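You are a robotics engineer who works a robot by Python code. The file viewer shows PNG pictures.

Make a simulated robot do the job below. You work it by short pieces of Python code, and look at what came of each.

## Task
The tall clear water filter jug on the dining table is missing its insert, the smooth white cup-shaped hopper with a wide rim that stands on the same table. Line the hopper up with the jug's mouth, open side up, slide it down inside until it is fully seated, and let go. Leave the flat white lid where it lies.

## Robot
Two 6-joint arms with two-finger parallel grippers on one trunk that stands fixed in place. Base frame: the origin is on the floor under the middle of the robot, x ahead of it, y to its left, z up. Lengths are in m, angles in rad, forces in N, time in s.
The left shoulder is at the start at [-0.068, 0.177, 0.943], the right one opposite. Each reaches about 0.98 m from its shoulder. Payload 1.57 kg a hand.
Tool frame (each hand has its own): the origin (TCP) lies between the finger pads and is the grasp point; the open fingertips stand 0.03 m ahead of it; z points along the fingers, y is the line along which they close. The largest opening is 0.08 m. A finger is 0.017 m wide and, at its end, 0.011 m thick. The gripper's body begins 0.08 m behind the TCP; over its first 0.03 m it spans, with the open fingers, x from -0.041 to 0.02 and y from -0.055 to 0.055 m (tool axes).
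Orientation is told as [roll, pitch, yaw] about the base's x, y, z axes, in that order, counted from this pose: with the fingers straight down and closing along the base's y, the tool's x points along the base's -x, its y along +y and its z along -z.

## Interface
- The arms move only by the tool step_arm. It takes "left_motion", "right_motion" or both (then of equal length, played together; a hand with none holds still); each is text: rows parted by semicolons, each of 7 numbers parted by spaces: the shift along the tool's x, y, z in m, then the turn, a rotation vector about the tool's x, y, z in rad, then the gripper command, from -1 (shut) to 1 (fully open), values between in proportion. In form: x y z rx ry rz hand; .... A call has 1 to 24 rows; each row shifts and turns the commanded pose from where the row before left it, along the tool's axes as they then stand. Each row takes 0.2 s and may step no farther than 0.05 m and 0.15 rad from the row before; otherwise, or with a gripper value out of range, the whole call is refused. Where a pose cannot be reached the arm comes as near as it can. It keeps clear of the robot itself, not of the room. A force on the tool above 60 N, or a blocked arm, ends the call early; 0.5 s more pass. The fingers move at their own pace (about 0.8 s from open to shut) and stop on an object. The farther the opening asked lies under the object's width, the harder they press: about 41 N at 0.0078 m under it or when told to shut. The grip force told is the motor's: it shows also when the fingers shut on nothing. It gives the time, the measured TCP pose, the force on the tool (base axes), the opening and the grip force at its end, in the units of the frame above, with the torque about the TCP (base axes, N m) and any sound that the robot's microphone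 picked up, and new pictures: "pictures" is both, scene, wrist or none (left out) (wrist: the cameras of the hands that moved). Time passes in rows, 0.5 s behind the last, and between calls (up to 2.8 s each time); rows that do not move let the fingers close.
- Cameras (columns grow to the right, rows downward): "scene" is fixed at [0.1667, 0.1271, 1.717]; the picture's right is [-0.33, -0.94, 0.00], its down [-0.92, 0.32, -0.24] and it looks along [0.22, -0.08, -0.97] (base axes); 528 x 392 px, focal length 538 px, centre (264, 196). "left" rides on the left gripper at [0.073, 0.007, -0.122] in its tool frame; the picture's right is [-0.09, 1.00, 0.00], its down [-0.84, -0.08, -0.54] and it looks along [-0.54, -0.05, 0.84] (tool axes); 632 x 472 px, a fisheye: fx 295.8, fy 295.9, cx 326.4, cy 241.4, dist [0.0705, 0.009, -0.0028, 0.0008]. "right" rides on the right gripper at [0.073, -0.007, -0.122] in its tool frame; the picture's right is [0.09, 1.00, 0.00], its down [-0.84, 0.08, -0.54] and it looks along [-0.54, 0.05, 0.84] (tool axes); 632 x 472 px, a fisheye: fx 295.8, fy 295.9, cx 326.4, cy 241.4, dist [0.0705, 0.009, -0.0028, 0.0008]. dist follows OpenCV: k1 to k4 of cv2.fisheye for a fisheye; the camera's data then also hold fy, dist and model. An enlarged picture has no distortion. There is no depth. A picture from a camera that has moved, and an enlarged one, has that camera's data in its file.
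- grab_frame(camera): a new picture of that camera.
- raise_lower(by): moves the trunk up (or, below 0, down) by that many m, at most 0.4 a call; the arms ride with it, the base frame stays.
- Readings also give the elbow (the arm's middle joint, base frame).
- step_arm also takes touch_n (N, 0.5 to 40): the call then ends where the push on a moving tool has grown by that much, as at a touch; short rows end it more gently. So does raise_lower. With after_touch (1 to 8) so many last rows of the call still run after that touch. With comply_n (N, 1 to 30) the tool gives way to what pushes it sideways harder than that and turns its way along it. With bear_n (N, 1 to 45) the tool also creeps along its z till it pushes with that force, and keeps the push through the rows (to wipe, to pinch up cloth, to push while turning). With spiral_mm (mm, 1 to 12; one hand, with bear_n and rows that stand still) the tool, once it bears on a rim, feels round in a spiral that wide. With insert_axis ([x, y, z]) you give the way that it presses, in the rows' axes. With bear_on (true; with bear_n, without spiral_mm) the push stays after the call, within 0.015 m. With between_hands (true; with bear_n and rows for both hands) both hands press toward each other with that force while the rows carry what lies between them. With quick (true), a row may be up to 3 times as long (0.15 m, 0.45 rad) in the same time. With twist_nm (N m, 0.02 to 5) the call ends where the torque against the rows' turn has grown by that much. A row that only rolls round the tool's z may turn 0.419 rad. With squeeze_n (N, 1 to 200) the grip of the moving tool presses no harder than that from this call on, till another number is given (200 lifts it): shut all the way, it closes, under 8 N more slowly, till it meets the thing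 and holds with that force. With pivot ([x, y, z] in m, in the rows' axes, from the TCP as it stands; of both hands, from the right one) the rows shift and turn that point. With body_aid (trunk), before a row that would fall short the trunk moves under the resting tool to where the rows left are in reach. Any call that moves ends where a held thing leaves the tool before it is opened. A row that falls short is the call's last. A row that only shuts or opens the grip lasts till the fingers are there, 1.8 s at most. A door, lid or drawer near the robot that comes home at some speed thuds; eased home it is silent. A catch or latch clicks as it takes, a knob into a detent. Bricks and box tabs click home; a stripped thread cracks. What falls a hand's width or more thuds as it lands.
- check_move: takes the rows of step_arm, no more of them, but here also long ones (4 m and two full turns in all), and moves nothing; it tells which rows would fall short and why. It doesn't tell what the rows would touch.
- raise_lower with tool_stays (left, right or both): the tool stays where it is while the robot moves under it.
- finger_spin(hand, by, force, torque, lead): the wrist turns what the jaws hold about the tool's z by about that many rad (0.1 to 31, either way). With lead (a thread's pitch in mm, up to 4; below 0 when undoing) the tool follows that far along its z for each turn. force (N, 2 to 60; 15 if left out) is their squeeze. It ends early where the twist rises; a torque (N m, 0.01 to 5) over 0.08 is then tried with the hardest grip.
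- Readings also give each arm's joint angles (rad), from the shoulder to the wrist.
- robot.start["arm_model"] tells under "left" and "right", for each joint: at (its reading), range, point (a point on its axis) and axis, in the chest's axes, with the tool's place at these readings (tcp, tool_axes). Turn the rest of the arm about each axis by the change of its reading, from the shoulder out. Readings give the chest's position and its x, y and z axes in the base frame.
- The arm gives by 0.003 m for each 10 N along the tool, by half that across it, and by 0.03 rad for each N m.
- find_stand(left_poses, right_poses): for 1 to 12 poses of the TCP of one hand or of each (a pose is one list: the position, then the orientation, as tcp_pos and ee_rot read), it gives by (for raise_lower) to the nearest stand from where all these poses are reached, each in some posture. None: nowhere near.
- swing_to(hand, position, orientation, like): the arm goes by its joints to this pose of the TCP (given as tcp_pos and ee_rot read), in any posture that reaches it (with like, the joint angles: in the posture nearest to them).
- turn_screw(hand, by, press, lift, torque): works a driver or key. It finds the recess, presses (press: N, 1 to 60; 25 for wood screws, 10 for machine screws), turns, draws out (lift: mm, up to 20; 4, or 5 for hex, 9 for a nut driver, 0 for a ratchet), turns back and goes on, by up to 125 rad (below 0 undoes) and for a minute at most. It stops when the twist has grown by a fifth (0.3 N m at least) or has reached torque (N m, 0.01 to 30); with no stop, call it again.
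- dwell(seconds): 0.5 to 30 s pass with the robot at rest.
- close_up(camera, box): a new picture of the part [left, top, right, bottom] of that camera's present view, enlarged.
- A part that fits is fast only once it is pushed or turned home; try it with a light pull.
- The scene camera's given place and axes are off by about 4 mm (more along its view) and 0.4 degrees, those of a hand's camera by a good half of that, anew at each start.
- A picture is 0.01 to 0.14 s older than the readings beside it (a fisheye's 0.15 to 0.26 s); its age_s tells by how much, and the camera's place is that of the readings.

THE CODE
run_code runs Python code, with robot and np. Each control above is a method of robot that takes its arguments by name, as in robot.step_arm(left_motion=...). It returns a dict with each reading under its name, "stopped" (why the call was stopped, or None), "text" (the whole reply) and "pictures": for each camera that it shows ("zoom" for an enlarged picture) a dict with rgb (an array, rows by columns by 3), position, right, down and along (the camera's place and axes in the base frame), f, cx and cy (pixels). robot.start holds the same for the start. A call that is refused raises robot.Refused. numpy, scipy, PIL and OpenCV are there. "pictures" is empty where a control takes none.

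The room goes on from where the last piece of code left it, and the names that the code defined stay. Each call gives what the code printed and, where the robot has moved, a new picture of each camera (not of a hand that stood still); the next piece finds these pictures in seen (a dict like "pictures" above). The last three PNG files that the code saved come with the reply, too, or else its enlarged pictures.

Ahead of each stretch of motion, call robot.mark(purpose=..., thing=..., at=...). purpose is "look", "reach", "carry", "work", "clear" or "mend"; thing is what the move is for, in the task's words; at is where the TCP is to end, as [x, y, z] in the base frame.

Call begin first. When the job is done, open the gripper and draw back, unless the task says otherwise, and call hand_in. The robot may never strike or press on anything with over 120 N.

Request:
begin()

```text
The code runs in /workdir/runs/start0.
t: 0.0
left_tcp_pos: [0.4365, 0.2874, 0.9758]
left_ee_rot: [0.0, -0.001, -0.002]
left_wrist_force: [-0.2, -0.2, -0.1]
left_wrist_torque: [0.02, 0.03, 0.01]
left_width: 0.08
left_grip_force: 0.1
left_joint angles: [0.237, 0.15, 0.0, 1.581, 0.04, 1.401, -0.241]
left_elbow: [0.0411, 0.1869, 1.2688]
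right_tcp_pos: [0.3468, -0.0527, 1.058]
right_ee_rot: [0.001, 0.001, 0.0]
right_wrist_force: [-0.3, -0.8, -0.3]
right_wrist_torque: [0.0, -0.02, 0.01]
right_width: 0.0801
right_grip_force: 0.0
right_joint angles: [-0.339, -0.113, 0.0, 1.375, -0.058, 1.408, 0.344]
right_elbow: [-0.0453, -0.1872, 1.2839]
trunk travel left (down, up): [-0.227, 0.101]
chest position: [-0.098, -0.0002, 0.9484]
chest axes: [[0.9852, 0.0, -0.1716], [0.0, 1.0, 0.0], [0.1716, 0.0, 0.9852]]
at 0 s; pictures: scene, right, left
```

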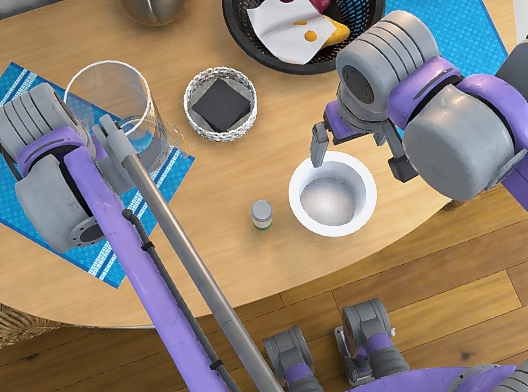

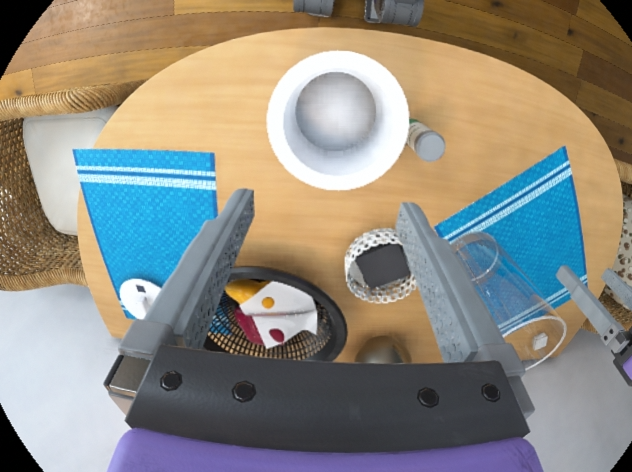

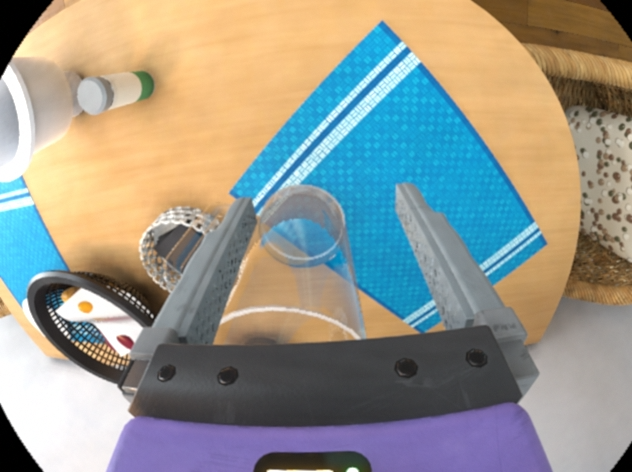

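```python
import numpy as np, cv2
from PIL import Image
print(robot.start.keys())
for k,v in robot.start['pictures'].items():
    print(k,{a:b for a,b in v.items() if a!='rgb'}, v['rgb'].shape)
print(robot.start['arm_model'])
z1=robot.close_up(camera='scene',box=[40,40,220,200])
z2=robot.close_up(camera='scene',box=[270,130,400,250])
z3=robot.close_up(camera='right',box=[420,210,600,390])
print(z1['text']); print({a:b for a,b in z1['pictures']['zoom'].items() if a!='rgb'})
```

```text
dict_keys(['stopped', 'text', 't', 'left_tcp_pos', 'left_ee_rot', 'left_wrist_force', 'left_wrist_torque', 'left_width', 'left_grip_force', 'left_joint angles', 'left_elbow', 'right_tcp_pos', 'right_ee_rot', 'right_wrist_force', 'right_wrist_torque', 'right_width', 'right_grip_force', 'right_joint angles', 'right_elbow', 'trunk travel left (down, up)', 'chest position', 'chest axes', 'pictures', 'arm_model'])
scene {'position': array([0.1667, 0.1271, 1.717 ]), 'right': array([-0.3288, -0.9444,  0.    ]), 'down': array([-0.9179,  0.3196, -0.2351]), 'along': array([ 0.2221, -0.0773, -0.972 ]), 'f': 538.5, 'cx': 264.0, 'cy': 196.0, 'age_s': 0.109} (392, 528, 3)
right {'position': array([ 0.2718, -0.0594,  1.1817]), 'right': array([-9.190e-02,  9.958e-01, -6.000e-04]), 'down': array([0.8369, 0.0775, 0.5419]), 'along': array([ 0.5397,  0.0493, -0.8404]), 'f': 295.8, 'cx': 326.4, 'cy': 241.4, 'fy': 295.9, 'dist': array([ 0.0705,  0.009 , -0.0028,  0.0008]), 'model': 'fisheye', 'age_s': 0.235} (472, 632, 3)
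left {'position': array([0.3667, 0.2944, 1.0955]), 'right': array([0.091 , 0.9959, 0.0015]), 'down': array([ 0.8356, -0.0772,  0.5438]), 'along': array([ 0.5417, -0.0482, -0.8392]), 'f': 295.8, 'cx': 326.4, 'cy': 241.4, 'fy': 295.9, 'dist': array([ 0.0705,  0.009 , -0.0028,  0.0008]), 'model': 'fisheye', 'age_s': 0.172} (472, 632, 3)
{'left': {'at': [0.23806, 0.15097, 0.0, 1.58197, 0.04067, 1.40132, -0.24103], 'range': [[-2.25147, 2.25147], [-0.90757, 1.46608], [0.0, 0.0], [0.48869, 2.9147], [-2.86234, 2.86234], [-2.00713, 2.00713], [-3.00197, 3.00197]], 'point': [[0.03, 0.1766, -0.1619], [0.03, 0.1766, 0.0], [0.045, 0.1802, 0.1018], [0.0801, 0.1887, 0.3393], [0.388, 0.2634, 0.3358], [0.4852, 0.287, 0.3357], [0.4964, 0.287, 0.2717]], 'axis': [[0.0, 0.0, 1.0], [0.0, 0.0, 0.0], [0.0, 0.0, 0.0], [0.0, 0.0, 0.0], [-0.9718, -0.2358, 0.0], [-0.2356, 0.971, -0.0406], [-0.1733, -0.0009, 0.9849]], 'slides': [False, False, False, False, False, False, False], 'tcp': [0.5233, 0.2872, 0.1191], 'tool_axes': [[-0.9849, -0.0003, -0.1733], [-0.0005, 1.0, 0.0008], [0.1733, 0.0009, -0.9849]]}, 'right': {'at': [-0.33842, -0.11432, 0.0, 1.37497, -0.05777, 1.40813, 0.34313], 'range': [[-2.25147, 2.25147], [-0.90757, 1.46608], [0.0, 0.0], [0.48869, 2.9147], [-2.86234, 2.86234], [-2.00713, 2.00713], [-3.00197, 3.00197]], 'point': [[0.03, -0.1766, -0.1619], [0.03, -0.1766, 0.0], [0.0189, -0.1805, 0.1023], [-0.0069, -0.1896, 0.341], [0.2862, -0.0864, 0.4026], [0.3805, -0.0532, 0.4026], [0.3917, -0.0532, 0.3386]], 'axis': [[0.0, 0.0, -1.0], [0.0, 0.0, 0.0], [0.0, 0.0, 0.0], [0.0, 0.0, 0.0], [0.9433, 0.332, 0.0], [-0.3315, 0.9417, -0.0578], [0.1717, 0.0, -0.9852]], 'slides': [False, False, False, False, False, False, False], 'tcp': [0.4183, -0.0532, 0.1859], 'tool_axes': [[-0.9852, 0.0, -0.1717], [0.0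, 1.0, 0.0], [0.1717, 0.0, -0.9852]]}}
2.45 times; it has an f, cx and cy of its own
{'position': array([0.1667, 0.1271, 1.717 ]), 'right': array([-0.3288, -0.9444,  0.    ]), 'down': array([-0.9179,  0.3196, -0.2351]), 'along': array([ 0.2221, -0.0773, -0.972 ]), 'f': 1319.3, 'cx': 592.3, 'cy': 382.2, 'age_s': 0.109}
at 0 s; pictures: 002_zoom.png, 003_zoom.png, 004_zoom.png
```

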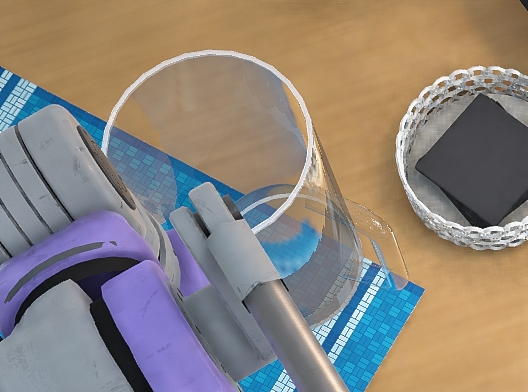

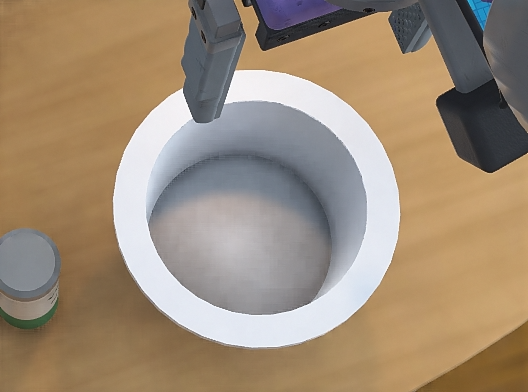

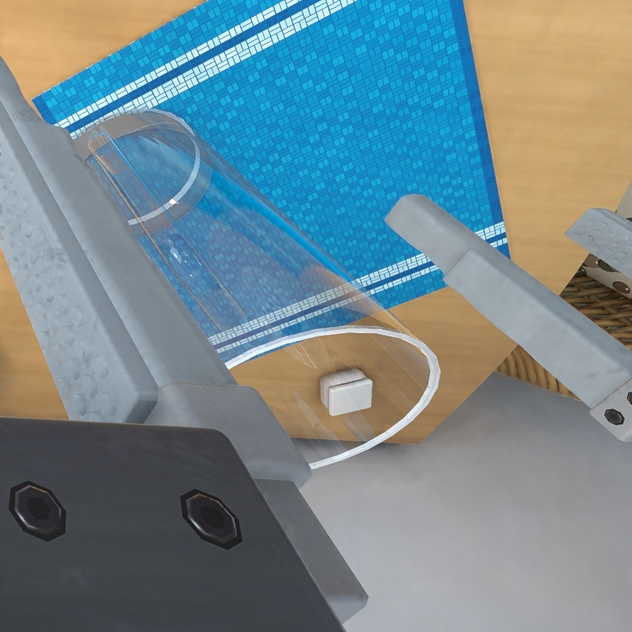

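```python
z4=robot.close_up(camera='right',box=[250,35,450,205])
z5=robot.close_up(camera='left',box=[0,30,170,200])
z6=robot.close_up(camera='left',box=[200,170,400,360])
for z in (z2,z3,z4,z5,z6):
    print({a:b for a,b in z['pictures']['zoom'].items() if a!='rgb'}, z['pictures']['zoom']['rgb'].shape)
```

```text
{'position': array([0.1667, 0.1271, 1.717 ]), 'right': array([-0.3288, -0.9444,  0.    ]), 'down': array([-0.9179,  0.3196, -0.2351]), 'along': array([ 0.2221, -0.0773, -0.972 ]), 'f': 1759.1, 'cx': 32.1, 'cy': 215.6, 'age_s': 0.109} (392, 528, 3)
{'position': array([ 0.2718, -0.0594,  1.1817]), 'right': array([-9.190e-02,  9.958e-01, -6.000e-04]), 'down': array([0.8369, 0.0775, 0.5419]), 'along': array([ 0.5397,  0.0493, -0.8404]), 'f': 642.7, 'cx': -209.8, 'cy': 131.6, 'age_s': 0.235} (632, 632, 3)
{'position': array([ 0.2718, -0.0594,  1.1817]), 'right': array([-9.190e-02,  9.958e-01, -6.000e-04]), 'down': array([0.8369, 0.0775, 0.5419]), 'along': array([ 0.5397,  0.0493, -0.8404]), 'f': 781.6, 'cx': 236.2, 'cy': 694.3, 'age_s': 0.235} (632, 632, 3)
{'position': array([0.3667, 0.2944, 1.0955]), 'right': array([0.091 , 0.9959, 0.0015]), 'down': array([ 0.8356, -0.0772,  0.5438]), 'along': array([ 0.5417, -0.0482, -0.8392]), 'f': 317.2, 'cx': 680.0, 'cy': 680.0, 'age_s': 0.172} (632, 632, 3)
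{'position': array([0.3667, 0.2944, 1.0955]), 'right': array([0.091 , 0.9959, 0.0015]), 'down': array([ 0.8356, -0.0772,  0.5438]), 'along': array([ 0.5417, -0.0482, -0.8392]), 'f': 861.5, 'cx': 404.4, 'cy': 237.1, 'age_s': 0.172} (632, 632, 3)
at 0 s; pictures: 005_zoom.png, 006_zoom.png, 007_zoom.png
```

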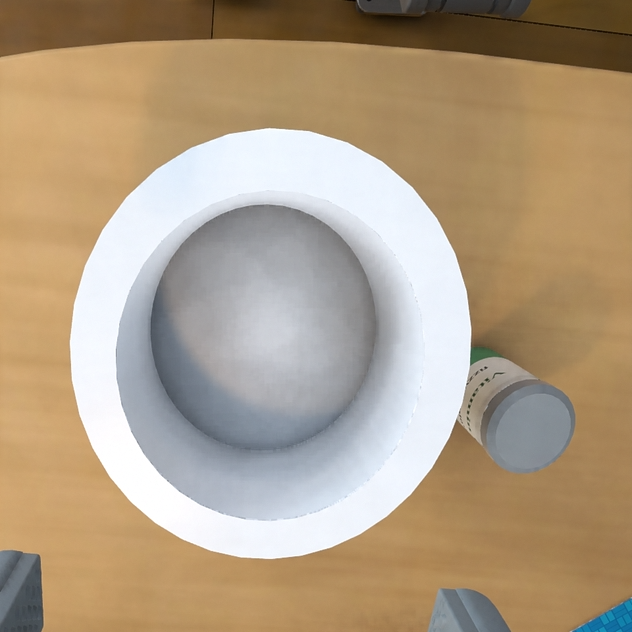

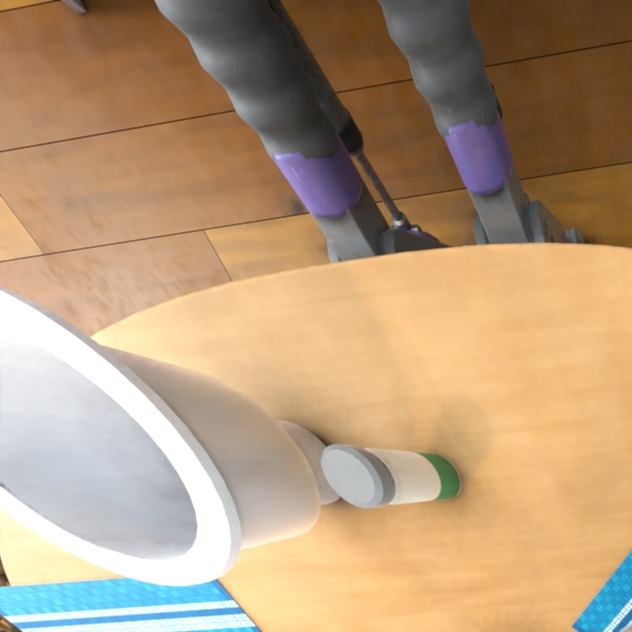

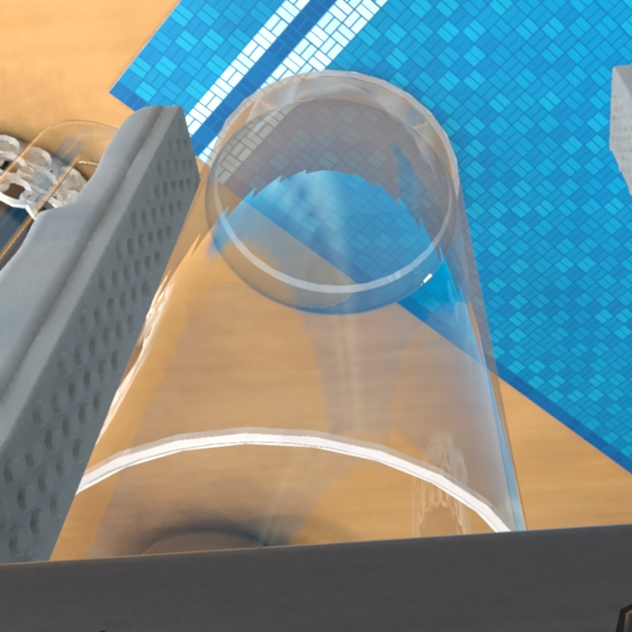

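```python
from scipy.optimize import least_squares
from scipy import ndimage as ndi
def P(z): return z['pictures']['zoom']
def proj(c,X):
    X=np.atleast_2d(X)-c['position']
    x=X@c['right'];y=X@c['down'];w=X@c['along']
    if c.get('model')=='fisheye':
        r=np.hypot(x,y);th=np.arctan2(r,w);k=c['dist']
        td=th*(1+k[0]*th**2+k[1]*th**4+k[2]*th**6+k[3]*th**8)
        return np.c_[c['cx']+c['f']*td*x/r,c['cy']+c['fy']*td*y/r]
    return np.c_[c['cx']+c['f']*x/w,c['cy']+c['f']*y/w]
def ray(c,uv):
    uv=np.atleast_2d(np.array(uv,float))
    x=(uv[:,0]-c['cx'])/c['f'];y=(uv[:,1]-c['cy'])/c.get('fy',c['f'])
    if c.get('model')=='fisheye':
        td=np.hypot(x,y);th=td.copy();k=c['dist']
        for i in range(20):
            th=td/(1+k[0]*th**2+k[1]*th**4+k[2]*th**6+k[3]*th**8)
        d=np.c_[np.sin(th)*x/td,np.sin(th)*y/td,np.cos(th)]
    else: d=np.c_[x,y,np.ones_like(x)]
    D=d[:,:1]*c['right']+d[:,1:2]*c['down']+d[:,2:]*c['along']
    return D/np.linalg.norm(D,axis=1)[:,None]
def onz(c,uv,z):
    D=ray(c,uv);t=(z-c['position'][2])/D[:,2]
    return c['position']+D*t[:,None]
def tri(obs):
    A=np.zeros((3,3));b=np.zeros(3)
    for c,uv in obs:
        d=ray(c,uv)[0];M=np.eye(3)-np.outer(d,d);A+=M;b+=M@c['position']
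    X=np.linalg.solve(A,b)
    return X,[np.round(proj(c,X)[0]-uv,1) for c,uv in obs]
def fitcirc(obs,x0):
    def res(p):
        out=[]
        for c,uv in obs:
            Q=onz(c,uv,p[2]); out.append(np.hypot(Q[:,0]-p[0],Q[:,1]-p[1])-p[3])
        return np.concatenate(out)*1000
    s=least_squares(res,x0,loss='soft_l1');return s.x,np.round(res(s.x),1)
def fit2(c,uv,z):
    Q=onz(c,uv,z)
    s=least_squares(lambda p:(np.hypot(Q[:,0]-p[0],Q[:,1]-p[1])-p[2])*1000,[Q[:,0].mean(),Q[:,1].mean(),0.05],loss='soft_l1')
    return s.x,np.std(s.fun)
def circ(x,y,z,r,n=90):
    a=np.linspace(0,2*np.pi,n);return np.c_[x+r*np.cos(a),y+r*np.sin(a),np.full(n,z)]
def draw(c,curves,name,s=1):
    im=cv2.resize(np.ascontiguousarray(c['rgb']),None,fx=s,fy=s,interpolation=cv2.INTER_CUBIC)
    cols=[(255,0,0),(0,200,0),(255,0,255),(255,255,0),(0,0,255),(0,255,255)]
    for i,X in enumerate(curves):
        for p in proj(c,X):
            if np.all(np.abs(p)<5000): cv2.circle(im,(int(round((p[0]+.5)*s-.5)),int(round((p[1]+.5)*s-.5))),1,cols[i%6],-1)
    Image.fromarray(im).save(name)
h_scene=[(113,205),(124,152),(156,103),(255,70),(310,81),(370,126),(400,205),(385,272),(340,324),(257,348),(180,325),(130,270)]
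h_right=[(270,128),(170,160),(100,235),(70,340),(95,450),(170,533),(265,558),(370,528),(445,447),(471,340),(447,240),(370,157)]
h_left=[(0,290),(95,342),(170,410),(225,487),(241,540),(222,577),(180,585),(100,572),(0,515)]
print(fitcirc([(P(z2),h_scene),(P(z4),h_right)],[0.3,-0.05,0.9,0.06]))
print(fitcirc([(P(z2),h_scene),(P(z4),h_right),(P(z5),h_left)],[0.3,-0.05,0.9,0.06]))
j_scene=[(103,140),(120,95),(160,62),(213,50),(270,66),(305,104),(315,145),(303,190),(275,222)]
j_right=[(228,360),(290,336),(360,326),(415,338),(440,372),(420,415),(370,448),(312,468)]
j_left=[(85,475),(160,440),(250,430),(350,442),(440,475),(505,525)]
print(fitcirc([(P(z1),j_scene),(P(z3),j_right)],[0.5,0.27,0.9,0.06]))
print(fitcirc([(P(z1),j_scene),(P(z3),j_right),(P(z6),j_left)],[0.5,0.27,0.9,0.06]))
S=robot.start['pictures']
print('mat corner',tri([(P(z1),(424,288)),(P(z3),(32,100)),(P(z6),(109,93))]))
print('mat corner2',tri([(S['scene'],(118,289)),(S['right'],(565,146)),(S['left'],(383,20))]))
```

```text
(array([ 0.32453764, -0.04279719,  0.89021394,  0.06954039]), array([-0.1, -0.3,  1. , -0.5, -0.2,  0.1,  0. , -0.5, -0.1,  0.1,  0.3,
       -0.2,  0.4,  0.2,  0.2,  0.2, -0.2,  0.3, -0.3,  0.1,  0.4,  0.1,
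       -0.2, -0.4]))
(array([ 0.32720041, -0.04283673,  0.87785087,  0.07234253]), array([-4.4, -4.1, -1.9, -1.6, -0.4,  0.7,  0.7, -0.4, -0.9, -2.3, -3.2,
       -4.4,  0.9,  0.4, -0.1, -0.3, -1. , -0.2, -0.5,  0.4,  1.1,  1. ,
        0.7,  0.4, -3.4,  0.6,  1.8,  2.6,  2.8,  1.2, -0.3,  7. ,  8.1]))
(array([-73.58057396,  52.17241324,   1.18388838,  90.45592913]), array([-23.3,  -1.3,  18.4,  30.3,  29.9,  16.9,  -0.3, -21.5, -38.6,
        -0.3,  -0. ,   0.2,   0.4,   0.4,   0.1,  -0.2,  -0.5]))
(array([0.50463168, 0.24871125, 1.0311516 , 0.0757134 ]), array([-21.1,  -8.4,   0.8,   6.3,   7.7,   4.4,  -1.1, -10. , -19.9,
        67.2,  59.4,  45.6,  25.7,  -0.9, -24.2, -25.8,  -9.4,  -6.6,
        -0.9,   2.1,   3.3,   2.6,  -0.4]))
mat corner (array([0.50466345, 0.15070716, 0.74474798]), [array([-4.6, -1.8]), array([-1.6, -1.1]), array([-4.9, -3.4])])
mat corner2 (array([0.31645727, 0.35595258, 0.74803074]), [array([-3.3, -1. ]), array([-1. , -0.6]), array([-3.2, -2.7])])
at 0 s; pictures: none, as the robot has not moved
```

```python
def fitc(obs,x0):
    def res(p):
        C=circ(*p,n=1441);out=[]
        for c,uv in obs:
            q=proj(c,C);uv=np.array(uv,float)
            d=np.linalg.norm(uv[:,None]-q[None],axis=2);i=np.clip(d.argmin(1),1,len(q)-2)
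            t=q[i+1]-q[i-1];t/=np.linalg.norm(t,axis=1)[:,None]
            e=uv-q[i];out.append((e[:,0]*t[:,1]-e[:,1]*t[:,0])/c['f']*np.linalg.norm(c['position']-p[:3])*1000)
        return np.concatenate(out)
    s=least_squares(res,x0,loss='soft_l1',x_scale=0.01,diff_step=1e-4);return s.x.round(4),np.round(res(s.x),1)
print(fitc([(P(z1),j_scene),(P(z3),j_right)],[0.55,0.238,0.975,0.064]))
J,r=fitc([(P(z1),j_scene),(P(z3),j_right),(P(z6),j_left)],[0.55,0.238,0.975,0.064]);print(J,r)
print(fitc([(P(z2),h_scene),(P(z4),h_right)],[0.325,-0.043,0.89,0.069]))
H,r=fitc([(P(z2),h_scene),(P(z4),h_right),(P(z5),h_left)],[0.325,-0.043,0.89,0.069]);print(H,r)
print(fitc([(P(z4),h_right),(P(z5),h_left)],[0.325,-0.043,0.89,0.069]))
draw(P(z5),[circ(*H)],'a.png');draw(P(z1),[circ(*J),circ(J[0],J[1],0.747,0.055)],'b.png',2);draw(P(z6),[circ(*J),circ(J[0],J[1],0.747,0.055)],'c.png')
```

```text
(array([0.552 , 0.2387, 0.9752, 0.0641]), array([-0.2, -1.1, -0.2,  1.2,  1.8,  1.2, -0.3, -1.4, -1.5, -2.3, -0.3,
        0.5,  2. ,  1.4, -1.1, -0.7, -0.4]))
[0.5519 0.2405 0.974  0.0647] [ 1.7  0.   0.1  0.6  0.7  0.  -1.1 -1.6 -0.9 -1.4  1.1  2.4  4.7  3.5
 -0.7 -0.9 -1.   5.1  0.9 -1.1 -2.6 -4.1 -5. ]
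(array([ 0.3245, -0.0429,  0.89  ,  0.0696]), array([ 0.1,  0.3, -1. ,  0.5,  0.2, -0.1, -0. ,  0.6,  0.1, -0.1, -0.3,
        0.2, -0.5, -0.3, -0.1, -0.2,  0.3, -0.3,  0.2, -0.1, -0.4, -0.1,
        0.3,  0.6]))
[ 0.3277 -0.0429  0.8767  0.0726] [  4.9   4.6   2.4   1.9   0.6  -0.6  -0.8   0.2   0.8   2.3   3.4   4.8
  -1.7  -0.7   0.1   0.5   1.2   0.5   0.7  -0.2  -1.1  -1.3  -1.2  -1.
   9.7   0.7  -0.8  -1.7  -2.9  -0.2   1.2  -9.9 -12.7]
(array([ 0.3276, -0.0423,  0.8774,  0.073 ]), array([ -1.1,  -0.6,  -0. ,   0.4,   1.2,   0.8,   1.3,   0.7,  -0. ,
        -0.2,  -0.1,  -0. ,  10.9,   1.3,  -0.6,  -1.6,  -2.6,   0.4,
         2. ,  -8.9, -11.4]))
at 0 s; pictures: a.png, b.png, c.png
```

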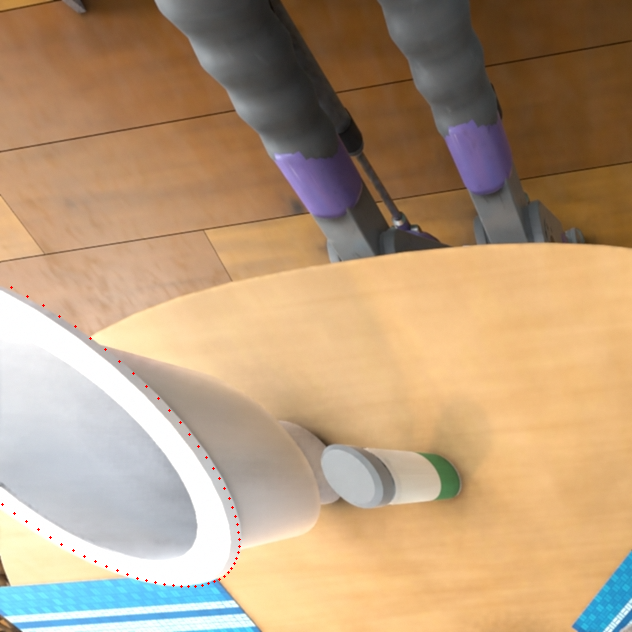

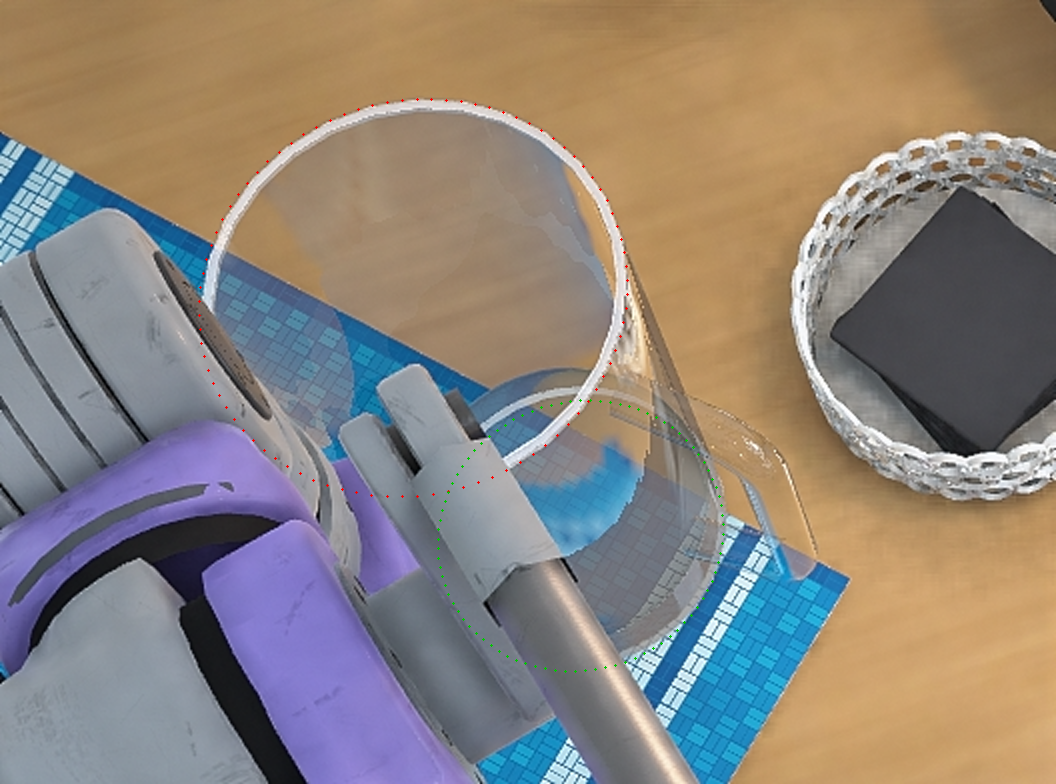

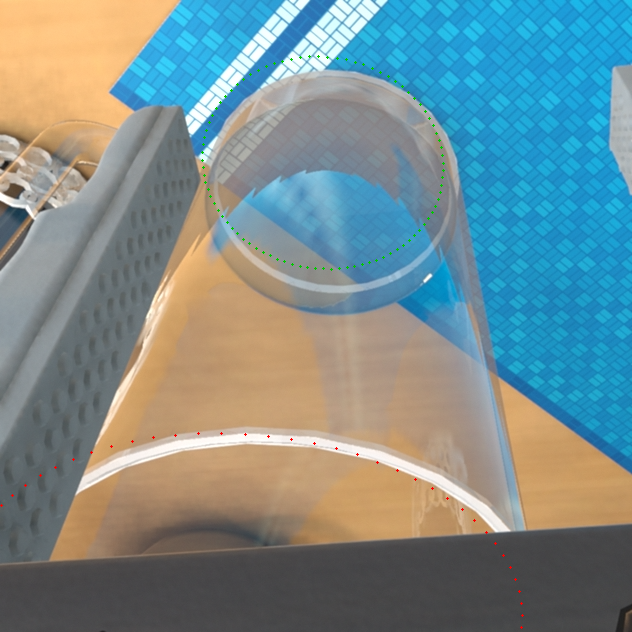

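```python
for z in (0.965,0.975,0.985):
    print(z,[ (np.round(a,4),round(b,2)) for a,b in (fit2(P(z1),j_scene,z),fit2(P(z3),j_right,z),fit2(P(z6),j_left,z))])
z7=robot.close_up(camera='left',box=[0,50,100,150])
z8=robot.close_up(camera='left',box=[0,100,90,190])
z9=robot.close_up(camera='scene',box=[55,50,175,150])
for z in (z7,z8,z9):
    print({a:b for a,b in z['pictures']['zoom'].items() if a!='rgb'}, z['pictures']['zoom']['rgb'].shape)
print('bottle top',tri([(P(z2),(25,261)),(P(z4),(531,426)),(P(z5),(350,475))]))
```

```text
0.965 [(array([0.5557, 0.2416, 0.0657]), np.float64(0.61)), (array([0.5676, 0.2519, 0.0685]), np.float64(0.81)), (array([0.5599, 0.2454, 0.0637]), np.float64(0.33))]
0.975 [(array([0.5506, 0.24  , 0.0648]), np.float64(0.6)), (array([0.5539, 0.2375, 0.0653]), np.float64(0.78)), (array([0.5451, 0.2492, 0.0588]), np.float64(0.3))]
0.985 [(array([0.5454, 0.2385, 0.0639]), np.float64(0.59)), (array([0.5403, 0.2232, 0.0622]), np.float64(0.74)), (array([0.5302, 0.2529, 0.0539]), np.float64(0.28))]
{'position': array([0.3667, 0.2944, 1.0955]), 'right': array([0.091 , 0.9959, 0.0015]), 'down': array([ 0.8356, -0.0772,  0.5438]), 'along': array([ 0.5417, -0.0482, -0.8392]), 'f': 357.5, 'cx': 766.5, 'cy': 766.5, 'age_s': 0.172} (632, 632, 3)
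{'position': array([0.3667, 0.2944, 1.0955]), 'right': array([0.091 , 0.9959, 0.0015]), 'down': array([ 0.8356, -0.0772,  0.5438]), 'along': array([ 0.5417, -0.0482, -0.8392]), 'f': 766.3, 'cx': 1375.4, 'cy': 694.5, 'age_s': 0.172} (632, 632, 3)
{'position': array([0.1667, 0.1271, 1.717 ]), 'right': array([-0.3288, -0.9444,  0.    ]), 'down': array([-0.9179,  0.3196, -0.2351]), 'along': array([ 0.2221, -0.0773, -0.972 ]), 'f': 2110.9, 'cx': 848.1, 'cy': 572.3, 'age_s': 0.109} (392, 528, 3)
bottle top (array([0.34558298, 0.07118989, 0.8396989 ]), [array([-4.7,  2. ]), array([-5.6,  2.5]), array([-2.9, -1.8])])
at 0 s; pictures: 008_zoom.png, 009_zoom.png, 010_zoom.png
```

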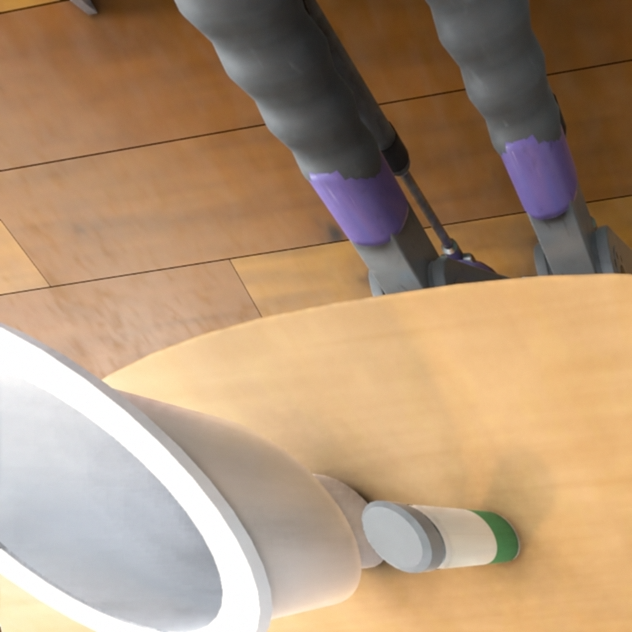

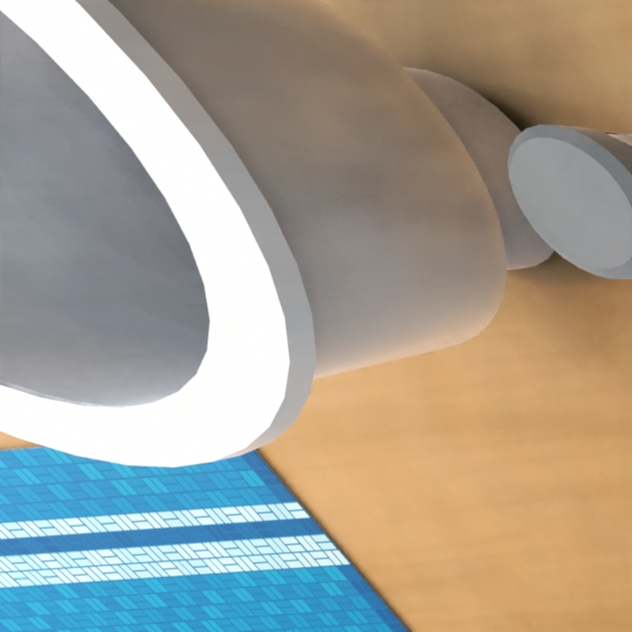

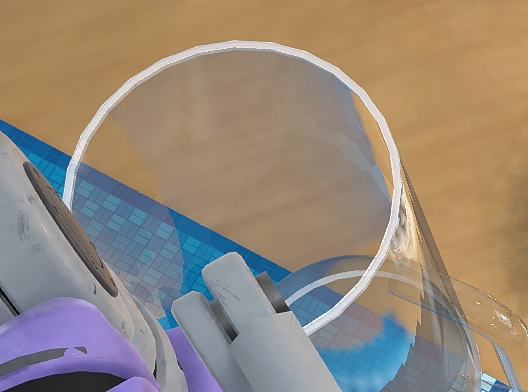

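```python
def edges(c,X,w=8,sign=1,ch=None,sig=0.8):
    """search along the outward normal of projected closed curve; sign=1: bright inside -> dark outside"""
    im=c['rgb'].astype(float); g=im.min(2) if ch is None else ch(im)
    g=ndi.gaussian_filter(g,sig)
    q=proj(c,X);ctr=q.mean(0);t=np.gradient(q,axis=0);n=np.c_[t[:,1],-t[:,0]];n/=np.linalg.norm(n,axis=1)[:,None]
    n*=np.sign(((q-ctr)*n).sum(1))[:,None]
    s=np.arange(-w,w+.01,0.25);out=[];st=[]
    for p,nn in zip(q,n):
        pts=p+s[:,None]*nn
        if pts.min()<1 or pts[:,0].max()>g.shape[1]-2 or pts[:,1].max()>g.shape[0]-2: out.append(p);st.append(0);continue
        v=ndi.map_coordinates(g,[pts[:,1],pts[:,0]],order=3,prefilter=False);d=-sign*np.gradient(v,0.25);i=d.argmax()
        out.append(pts[i]);st.append(d[i] if 0<i<len(s)-1 else 0)
    return np.array(out),np.array(st)
def fitell(Q):
    def res(p):
        d=Q[:,:2]-p[:2];a=np.arctan2(d[:,1],d[:,0])
        return (np.hypot(*d.T)-(p[2]+p[3]*np.cos(2*a)+p[4]*np.sin(2*a)))*1000
    s=least_squares(res,[*Q[:,:2].mean(0),0.06,0,0],loss='soft_l1',f_scale=0.3)
    p=s.x;return dict(c=p[:2].round(4),r=round(p[2],4),amp=round(np.hypot(p[3],p[4]),4),ang=round(np.degrees(np.arctan2(p[4],p[3])/2),1),mad=round(np.median(np.abs(s.fun)),2))
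def drawpts(c,L,name,s=2):
    im=cv2.resize(np.ascontiguousarray(c['rgb']),None,fx=s,fy=s,interpolation=cv2.INTER_CUBIC)
    cols=[(255,0,0),(0,200,0),(255,0,255),(0,0,255)]
    for i,uv in enumerate(L):
        for p in uv: cv2.circle(im,(int(round((p[0]+.5)*s-.5)),int(round((p[1]+.5)*s-.5))),2,cols[i%4],-1)
    Image.fromarray(im).save(name)
e,st=edges(P(z9),circ(0.5506,0.24,0.975,0.0648,120),w=7)
m=(st>12)&~((e[:,0]<310)&(e[:,1]>200))
je=e[m];print('jug scene',fitell(onz(P(z9),je,0.975)));drawpts(P(z9),[je],'a.png')
e,st=edges(P(z4),circ(0.3245,-0.0429,0.89,0.0696,120),w=7);he4=e[st>12];print('hop right',fitell(onz(P(z4),he4,0.885)))
e,st=edges(P(z4),circ(0.3245,-0.0429,0.89,0.053,120),w=9,sign=-1);hi4=e[st>4];print('hop right inner',fitell(onz(P(z4),hi4,0.885)))
drawpts(P(z4),[he4,hi4],'b.png',1)
e,st=edges(P(z2),circ(0.3245,-0.0429,0.89,0.0696,120),w=7);he2=e[st>25];print('hop scene',fitell(onz(P(z2),he2,0.885)))
e,st=edges(P(z2),circ(0.3245,-0.0429,0.89,0.053,120),w=7,sign=-1);hi2=e[st>6];print('hop scene inner',fitell(onz(P(z2),hi2,0.885)))
drawpts(P(z2),[he2,hi2],'c.png')
```

```text
jug scene {'c': array([0.5512, 0.24  ]), 'r': np.float64(0.0643), 'amp': np.float64(0.0002), 'ang': np.float64(-34.6), 'mad': np.float64(0.14)}
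hop right {'c': array([ 0.3252, -0.0427]), 'r': np.float64(0.0709), 'amp': np.float64(0.0), 'ang': np.float64(-62.9), 'mad': np.float64(0.07)}
hop right inner {'c': array([ 0.3253, -0.0427]), 'r': np.float64(0.0548), 'amp': np.float64(0.0001), 'ang': np.float64(-52.0), 'mad': np.float64(0.09)}
hop scene {'c': array([ 0.3256, -0.0438]), 'r': np.float64(0.0698), 'amp': np.float64(0.0001), 'ang': np.float64(-89.3), 'mad': np.float64(0.09)}
hop scene inner {'c': array([ 0.3256, -0.0437]), 'r': np.float64(0.0538), 'amp': np.float64(0.0001), 'ang': np.float64(76.3), 'mad': np.float64(0.07)}
at 0 s; pictures: a.png, b.png, c.png
```

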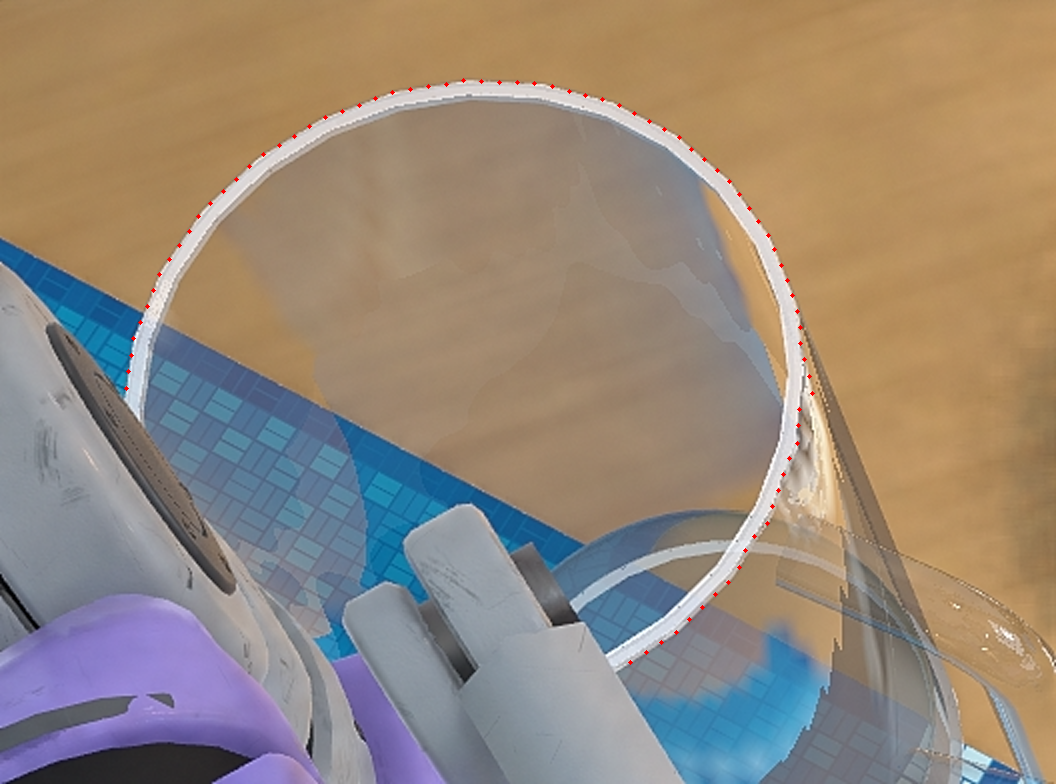

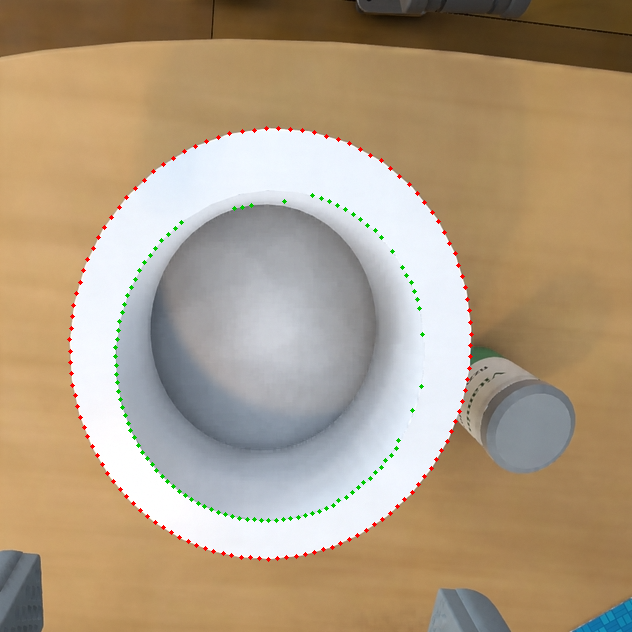

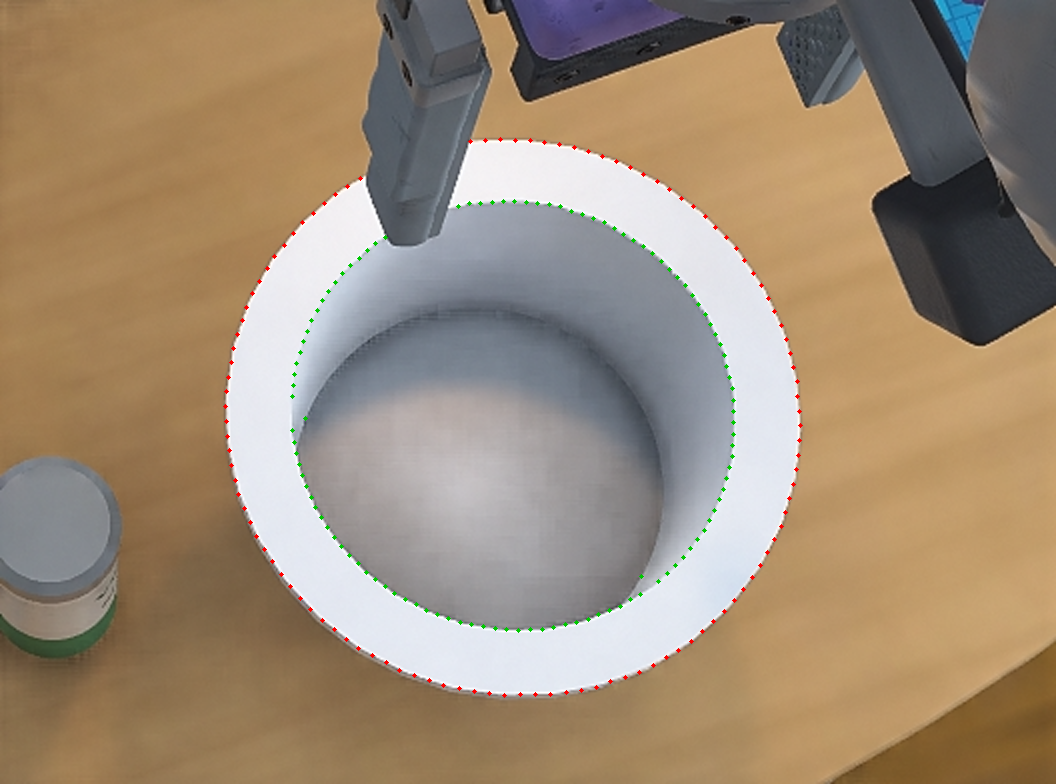

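```python
top8=[(107,0),(160,77),(210,158),(252,237),(280,303),(290,362),(283,405),(258,438),(222,460),(170,466),(100,458),(0,432)]
bot8=[(135,0),(185,75),(235,155),(282,235),(308,300),(315,360),(306,400)]
in8=[(0,8),(60,70),(130,153),(180,225),(204,285),(209,340),(195,378),(165,398),(110,406),(50,398)]
for z in (0.88,0.885,0.89):
    print(z,[(np.round(a,4),round(b,2)) for a,b in (fit2(P(z8),top8,z),fit2(P(z8),in8,z),fit2(P(z8),bot8,z-0.005))])
hx,hy=0.3253,-0.043
draw(P(z7),[circ(hx,hy,0.885,0.07),circ(hx,hy,0.80,0.057),circ(hx,hy,0.746,0.033)],'a.png',1)
draw(P(z8),[circ(hx,hy,0.885,0.07),circ(hx,hy,0.80,0.057),circ(hx,hy,0.746,0.033)],'b.png',1)
# inner floor
fl4=[(265,205),(190,235),(151,325),(185,418),(260,450),(340,418),(376,325),(345,240)]
for z in (0.79,0.8,0.81): print(z,fit2(P(z4),fl4,z))
# silhouettes: horizontal distance of ray to the axis
def sil(c,uv):
    D=ray(c,uv);o=c['position'][:2]-[hx,hy]
    d=D[:,:2]/np.linalg.norm(D[:,:2],axis=1)[:,None]
    t=-(d@o);z=c['position'][2]+t*D[:,2]/np.linalg.norm(D[:,:2],axis=1)
    return np.c_[o[0]*d[:,1]-o[1]*d[:,0],z].round(4)
print(sil(P(z8),[(316,378),(400,357),(465,341),(510,269),(170,466),(222,460)]))
print(sil(P(z7),[(125,392),(200,411),(230,421),(320,474)]))
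for yaw in (0,0.4,0.8):
    u=np.array([-np.sin(yaw),np.cos(yaw)])*0.062
    print(yaw,robot.find_stand(left_poses=[[hx+u[0],hy+u[1],0.88,0,0,yaw],[0.552+u[0],0.24+u[1],1.14,0,0,yaw],[0.552+u[0],0.24+u[1],0.975,0,0,yaw]])['text'])
```

```text
0.88 [(array([ 0.3245, -0.0436,  0.0743]), np.float64(1.18)), (array([ 0.3289, -0.0423,  0.0541]), np.float64(0.39)), (array([ 0.3182, -0.0581,  0.0894]), np.float64(0.83))]
0.885 [(array([ 0.3254, -0.0358,  0.0726]), np.float64(1.15)), (array([ 0.3298, -0.0345,  0.0529]), np.float64(0.39)), (array([ 0.3192, -0.0501,  0.0874]), np.float64(0.82))]
0.89 [(array([ 0.3264, -0.028 ,  0.0708]), np.float64(1.13)), (array([ 0.3306, -0.0266,  0.0516]), np.float64(0.38)), (array([ 0.3203, -0.0422,  0.0854]), np.float64(0.8))]
0.79 (array([ 0.32728961, -0.04189376,  0.05183752]), np.float64(0.25700928448663385))
0.8 (array([ 0.32587299, -0.04234048,  0.05051416]), np.float64(0.2504462241717685))
0.81 (array([ 0.32445638, -0.04278723,  0.0491908 ]), np.float64(0.24388335602111524))
[[-0.0585  0.8396]
 [-0.0566  0.8132]
 [-0.0549  0.7894]
 [-0.0339  0.7535]
 [-0.0727  0.887 ]
 [-0.074   0.8771]]
[[0.0521 0.8355]
 [0.051  0.8068]
 [0.0493 0.7935]
 [0.0282 0.7484]]
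0 by: 0.1
0.4 by: 0.1
0.8 by: 0.1
at 0 s; pictures: scene, a.png, b.png
```

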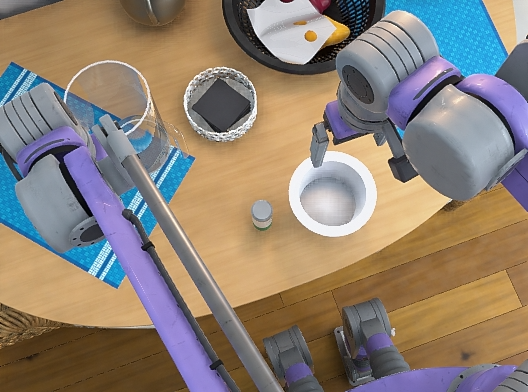

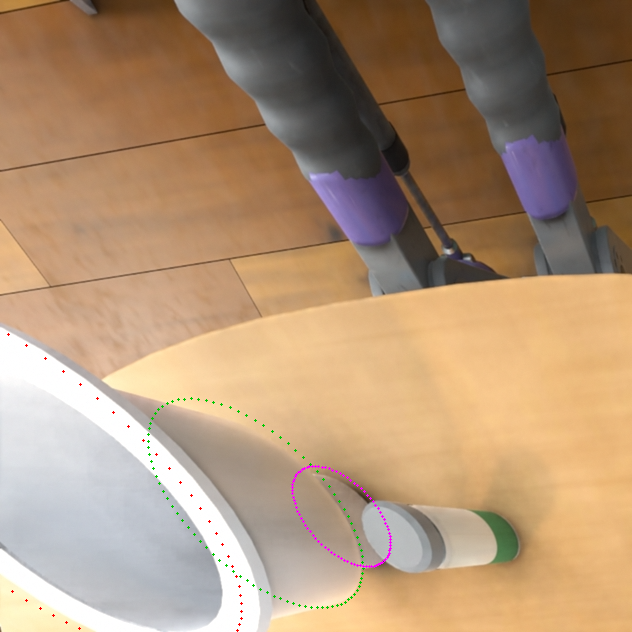

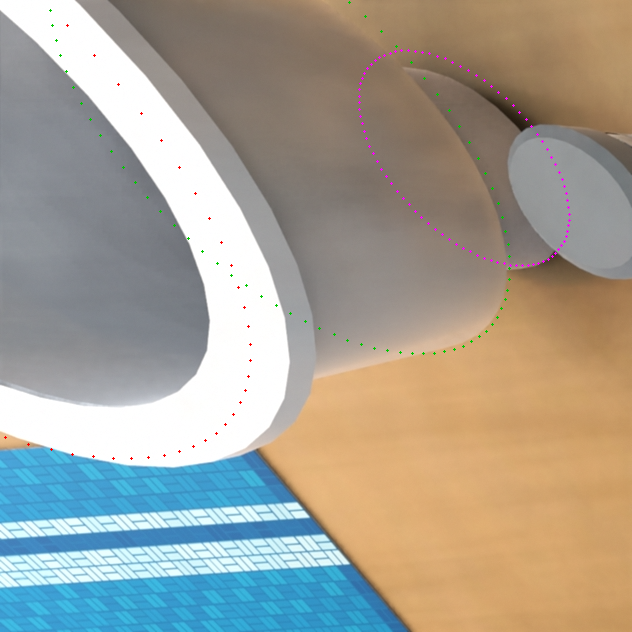

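```python
from scipy.spatial.transform import Rotation as Rot, Slerp
R0=np.diag([-1.,1,-1])
def Rm(rpy): return Rot.from_euler('xyz',rpy).as_matrix()@R0
def rows(p,R,wps):
    out=[];p=np.array(p,float)
    for q,Rq,g in wps:
        q=np.array(q,float);d=R.T@(q-p);rv=Rot.from_matrix(R.T@Rq).as_rotvec()
        out.append(' '.join('%.5f'%v for v in [*d,*rv])+' %.3f'%g);p,R=q,Rq
    return '; '.join(out)
st=robot.start
pL,RL=np.array(st['left_tcp_pos']),Rm(st['left_ee_rot'])
pR,RR=np.array(st['right_tcp_pos']),Rm(st['right_ee_rot'])
for yaw in (0,0.5,0.9,1.57):
    u=np.array([-np.sin(yaw),np.cos(yaw)])*0.062;R=Rm([0,0,yaw])
    w=[([hx+u[0],hy+u[1],0.97],R,1),([hx+u[0],hy+u[1],0.875],R,1),([hx+u[0],hy+u[1],1.05],R,1),([0.552+u[0],0.24+u[1],1.13],R,1),([0.552+u[0],0.24+u[1],0.975],R,1)]
    print(yaw,robot.check_move(left_motion=rows(pL,RL,w))['text'])
for yaw in (-1.0,):
    u=-np.array([-np.sin(yaw),np.cos(yaw)])*0.062;R=Rm([0,0,yaw])
    w=[([hx+u[0],hy+u[1],0.97],R,1),([hx+u[0],hy+u[1],0.875],R,1),([hx+u[0],hy+u[1],1.05],R,1),([0.552+u[0],0.24+u[1],1.13],R,1),([0.552+u[0],0.24+u[1],0.975],R,1)]
    print('R',yaw,robot.check_move(right_motion=rows(pR,RR,w))['text'])
print(robot.check_move(right_motion=rows(pR,RR,[([0.33,-0.3,1.058],RR,1)]))['text'])
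```

```text
0 left hand would fall short: row 1, 2, 3, 4 (row 1: the arm would meet the other arm; short by 0.027 m and 0.0 rad; another posture of the arm reaches the last pose; with body_aid the robot looks for a place from which the rows are in reach)
0.5 left hand would fall short: row 1, 2, 3 (row 1: the arm would meet the other arm; short by 0.016 m and 0.035 rad; another posture of the arm reaches the last pose; with body_aid the robot looks for a place from which the rows are in reach)
0.9 left hand would fall short: row 3 (row 3: the arm would meet the other arm; short by 0.024 m and 0.0 rad; another posture of the arm reaches the last pose; with body_aid the robot looks for a place from which the rows are in reach)
1.57 left hand would fall short: row 1, 2, 3, 4, 5 (row 1: the arm would meet the other arm; short by 0.07 m and 0.297 rad; another posture of the arm reaches the last pose; with body_aid the robot looks for a place from which the rows are in reach)
R -1.0 right hand would fall short: row 4, 5 (row 4: the arm is stretched; short by 0.072 m and 0.0 rad; the last pose is in reach with the trunk moved by 0.05 m; with body_aid the robot looks for a place from which the rows are in reach)
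every row is in reach
at 0 s; pictures: scene
```

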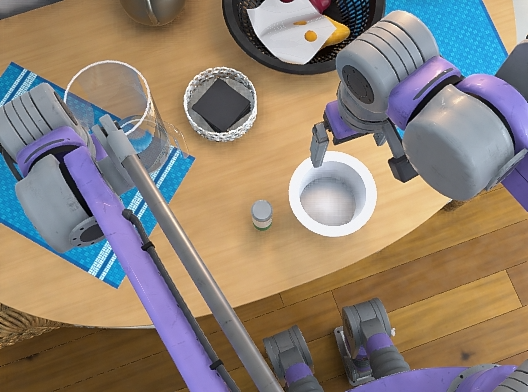

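```python
for yaw in (0,0.3,0.5,0.7,0.9):
    u=np.array([-np.sin(yaw),np.cos(yaw)])*0.062;R=Rm([0,0,yaw])
    w=[([hx+u[0],hy+u[1],0.97],R,1),([hx+u[0],hy+u[1],0.875],R,1),([hx+u[0],hy+u[1],1.05],R,1),([0.552+u[0],0.24+u[1],1.14],R,1),([0.552+u[0],0.24+u[1],0.975],R,1)]
    wr=[([0.33,-0.26,1.058],RR,1)]*5
    print(yaw,robot.check_move(left_motion=rows(pL,RL,w),right_motion=rows(pR,RR,wr))['text'])
```

```text
0 left hand would fall short: row 4, 5 (row 4: the arm can't take that pose from this posture; short by 0.041 m and 0.0 rad; another posture of the arm reaches the last pose; with body_aid the robot looks for a place from which the rows are in reach)
0.3 left hand would fall short: row 4 (row 4: the arm can't take that pose from this posture; short by 0.022 m and 0.0 rad; another posture of the arm reaches the last pose; with body_aid the robot looks for a place from which the rows are in reach)
0.5 left hand would fall short: row 4 (row 4: the arm can't take that pose from this posture; short by 0.009 m and 0.0 rad; another posture of the arm reaches the last pose; with body_aid the robot looks for a place from which the rows are in reach)
0.7 every row is in reach
0.9 every row is in reach
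at 0 s; pictures: scene
```

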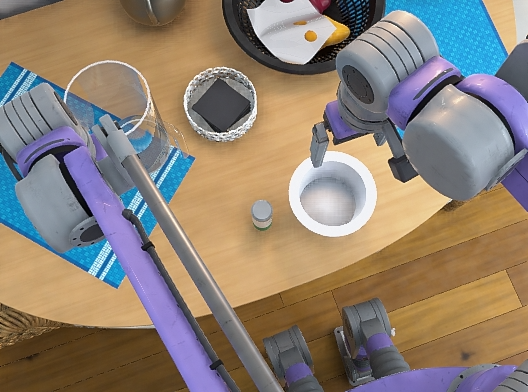

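```python
def ease(n,ramp=0.3):
    t=np.linspace(0,1,2001);v=np.minimum(1,np.minimum(t,1-t)/ramp);v=np.sin(v*np.pi/2)
    s=np.cumsum(v);s=(s-s[0])/(s[-1]-s[0]);return np.interp(np.arange(1,n+1)/n,t,s)
def path(ctrl,Ra,Rb,ga,gb,n,ramp=0.3):
    from math import comb
    ctrl=np.array(ctrl,float);k=len(ctrl)-1;t=np.linspace(0,1,500)
    B=sum(comb(k,i)*(t**i*(1-t)**(k-i))[:,None]*ctrl[i] for i in range(k+1))
    L=np.r_[0,np.cumsum(np.linalg.norm(np.diff(B,axis=0),axis=1))];L=L/L[-1] if L[-1]>0 else t
    sl=Slerp([0,1],Rot.from_matrix([Ra,Rb]))
    return [(np.array([np.interp(s,L,B[:,j]) for j in range(3)]),sl(min(s,1)).as_matrix(),ga+(gb-ga)*s) for s in ease(n,ramp)]
yaw=0.9
u=np.array([-np.sin(yaw),np.cos(yaw),0])
# lean the fingers 2.3 deg toward the hopper's axis, parallel to its tapered wall
Rg=Rm([0,0,yaw])@Rot.from_rotvec([0.04,0,0]).as_matrix()
print('tool z . u',Rg[:,2]@u)
pg=np.array([hx,hy,0.882])+u*0.062
pre=pg-Rg[:,2]*0.065
wl=path([pL,[0.29,0.03,0.99],pre],RL,Rg,1,0.25,12)
wr=path([pR,[0.33,-0.26,1.058]],RR,RR,1,1,9);wr+= [wr[-1]]*3
ml,mr=rows(pL,RL,wl),rows(pR,RR,wr)
c=robot.check_move(left_motion=ml,right_motion=mr);print(c['text'])
if 'every row' in c['text']:
    robot.mark(purpose='reach',thing='white cup-shaped hopper',at=pg.round(4).tolist())
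    r=robot.step_arm(left_motion=ml,right_motion=mr,pictures='both');print(r['text'])
    cp,cR=pre,Rg
```

```text
tool z . u -0.03998933418663416
every row is in reach
t: 2.9
left_tcp_pos: [0.2782, -0.0031, 0.9457]
left_ee_rot: [-0.038, 0.0, 0.898]
left_wrist_force: [0.6, 0.2, -0.6]
left_wrist_torque: [-0.01, -0.01, -0.01]
left_width: 0.0511
left_grip_force: 0.0
left_joint angles: [-0.532, -0.195, 0.0, 1.761, -0.082, 1.384, 1.436]
left_elbow: [-0.0685, 0.2114, 1.2832]
right_tcp_pos: [0.33, -0.26, 1.0587]
right_ee_rot: [0.001, 0.001, 0.0]
right_wrist_force: [0.9, 1.0, -0.3]
right_wrist_torque: [0.01, 0.01, 0.03]
right_width: 0.0801
right_grip_force: 0.0
right_joint angles: [0.244, -0.195, 0.0, 1.372, 0.042, 1.403, -0.248]
right_elbow: [-0.0756, -0.1627, 1.2858]
left joints allow a turn about the tool's z of: [4.363, -1.571]
right joints allow a turn about the tool's z of: [3.142, -2.618]
trunk travel left (down, up): [-0.227, 0.101]
chest position: [-0.0979, -0.0002, 0.9484]
chest axes: [[0.9852, 0.0, -0.1717], [0.0, 1.0, 0.0], [0.1717, 0.0, 0.9852]]
at 3 s; pictures: scene, right, left
```

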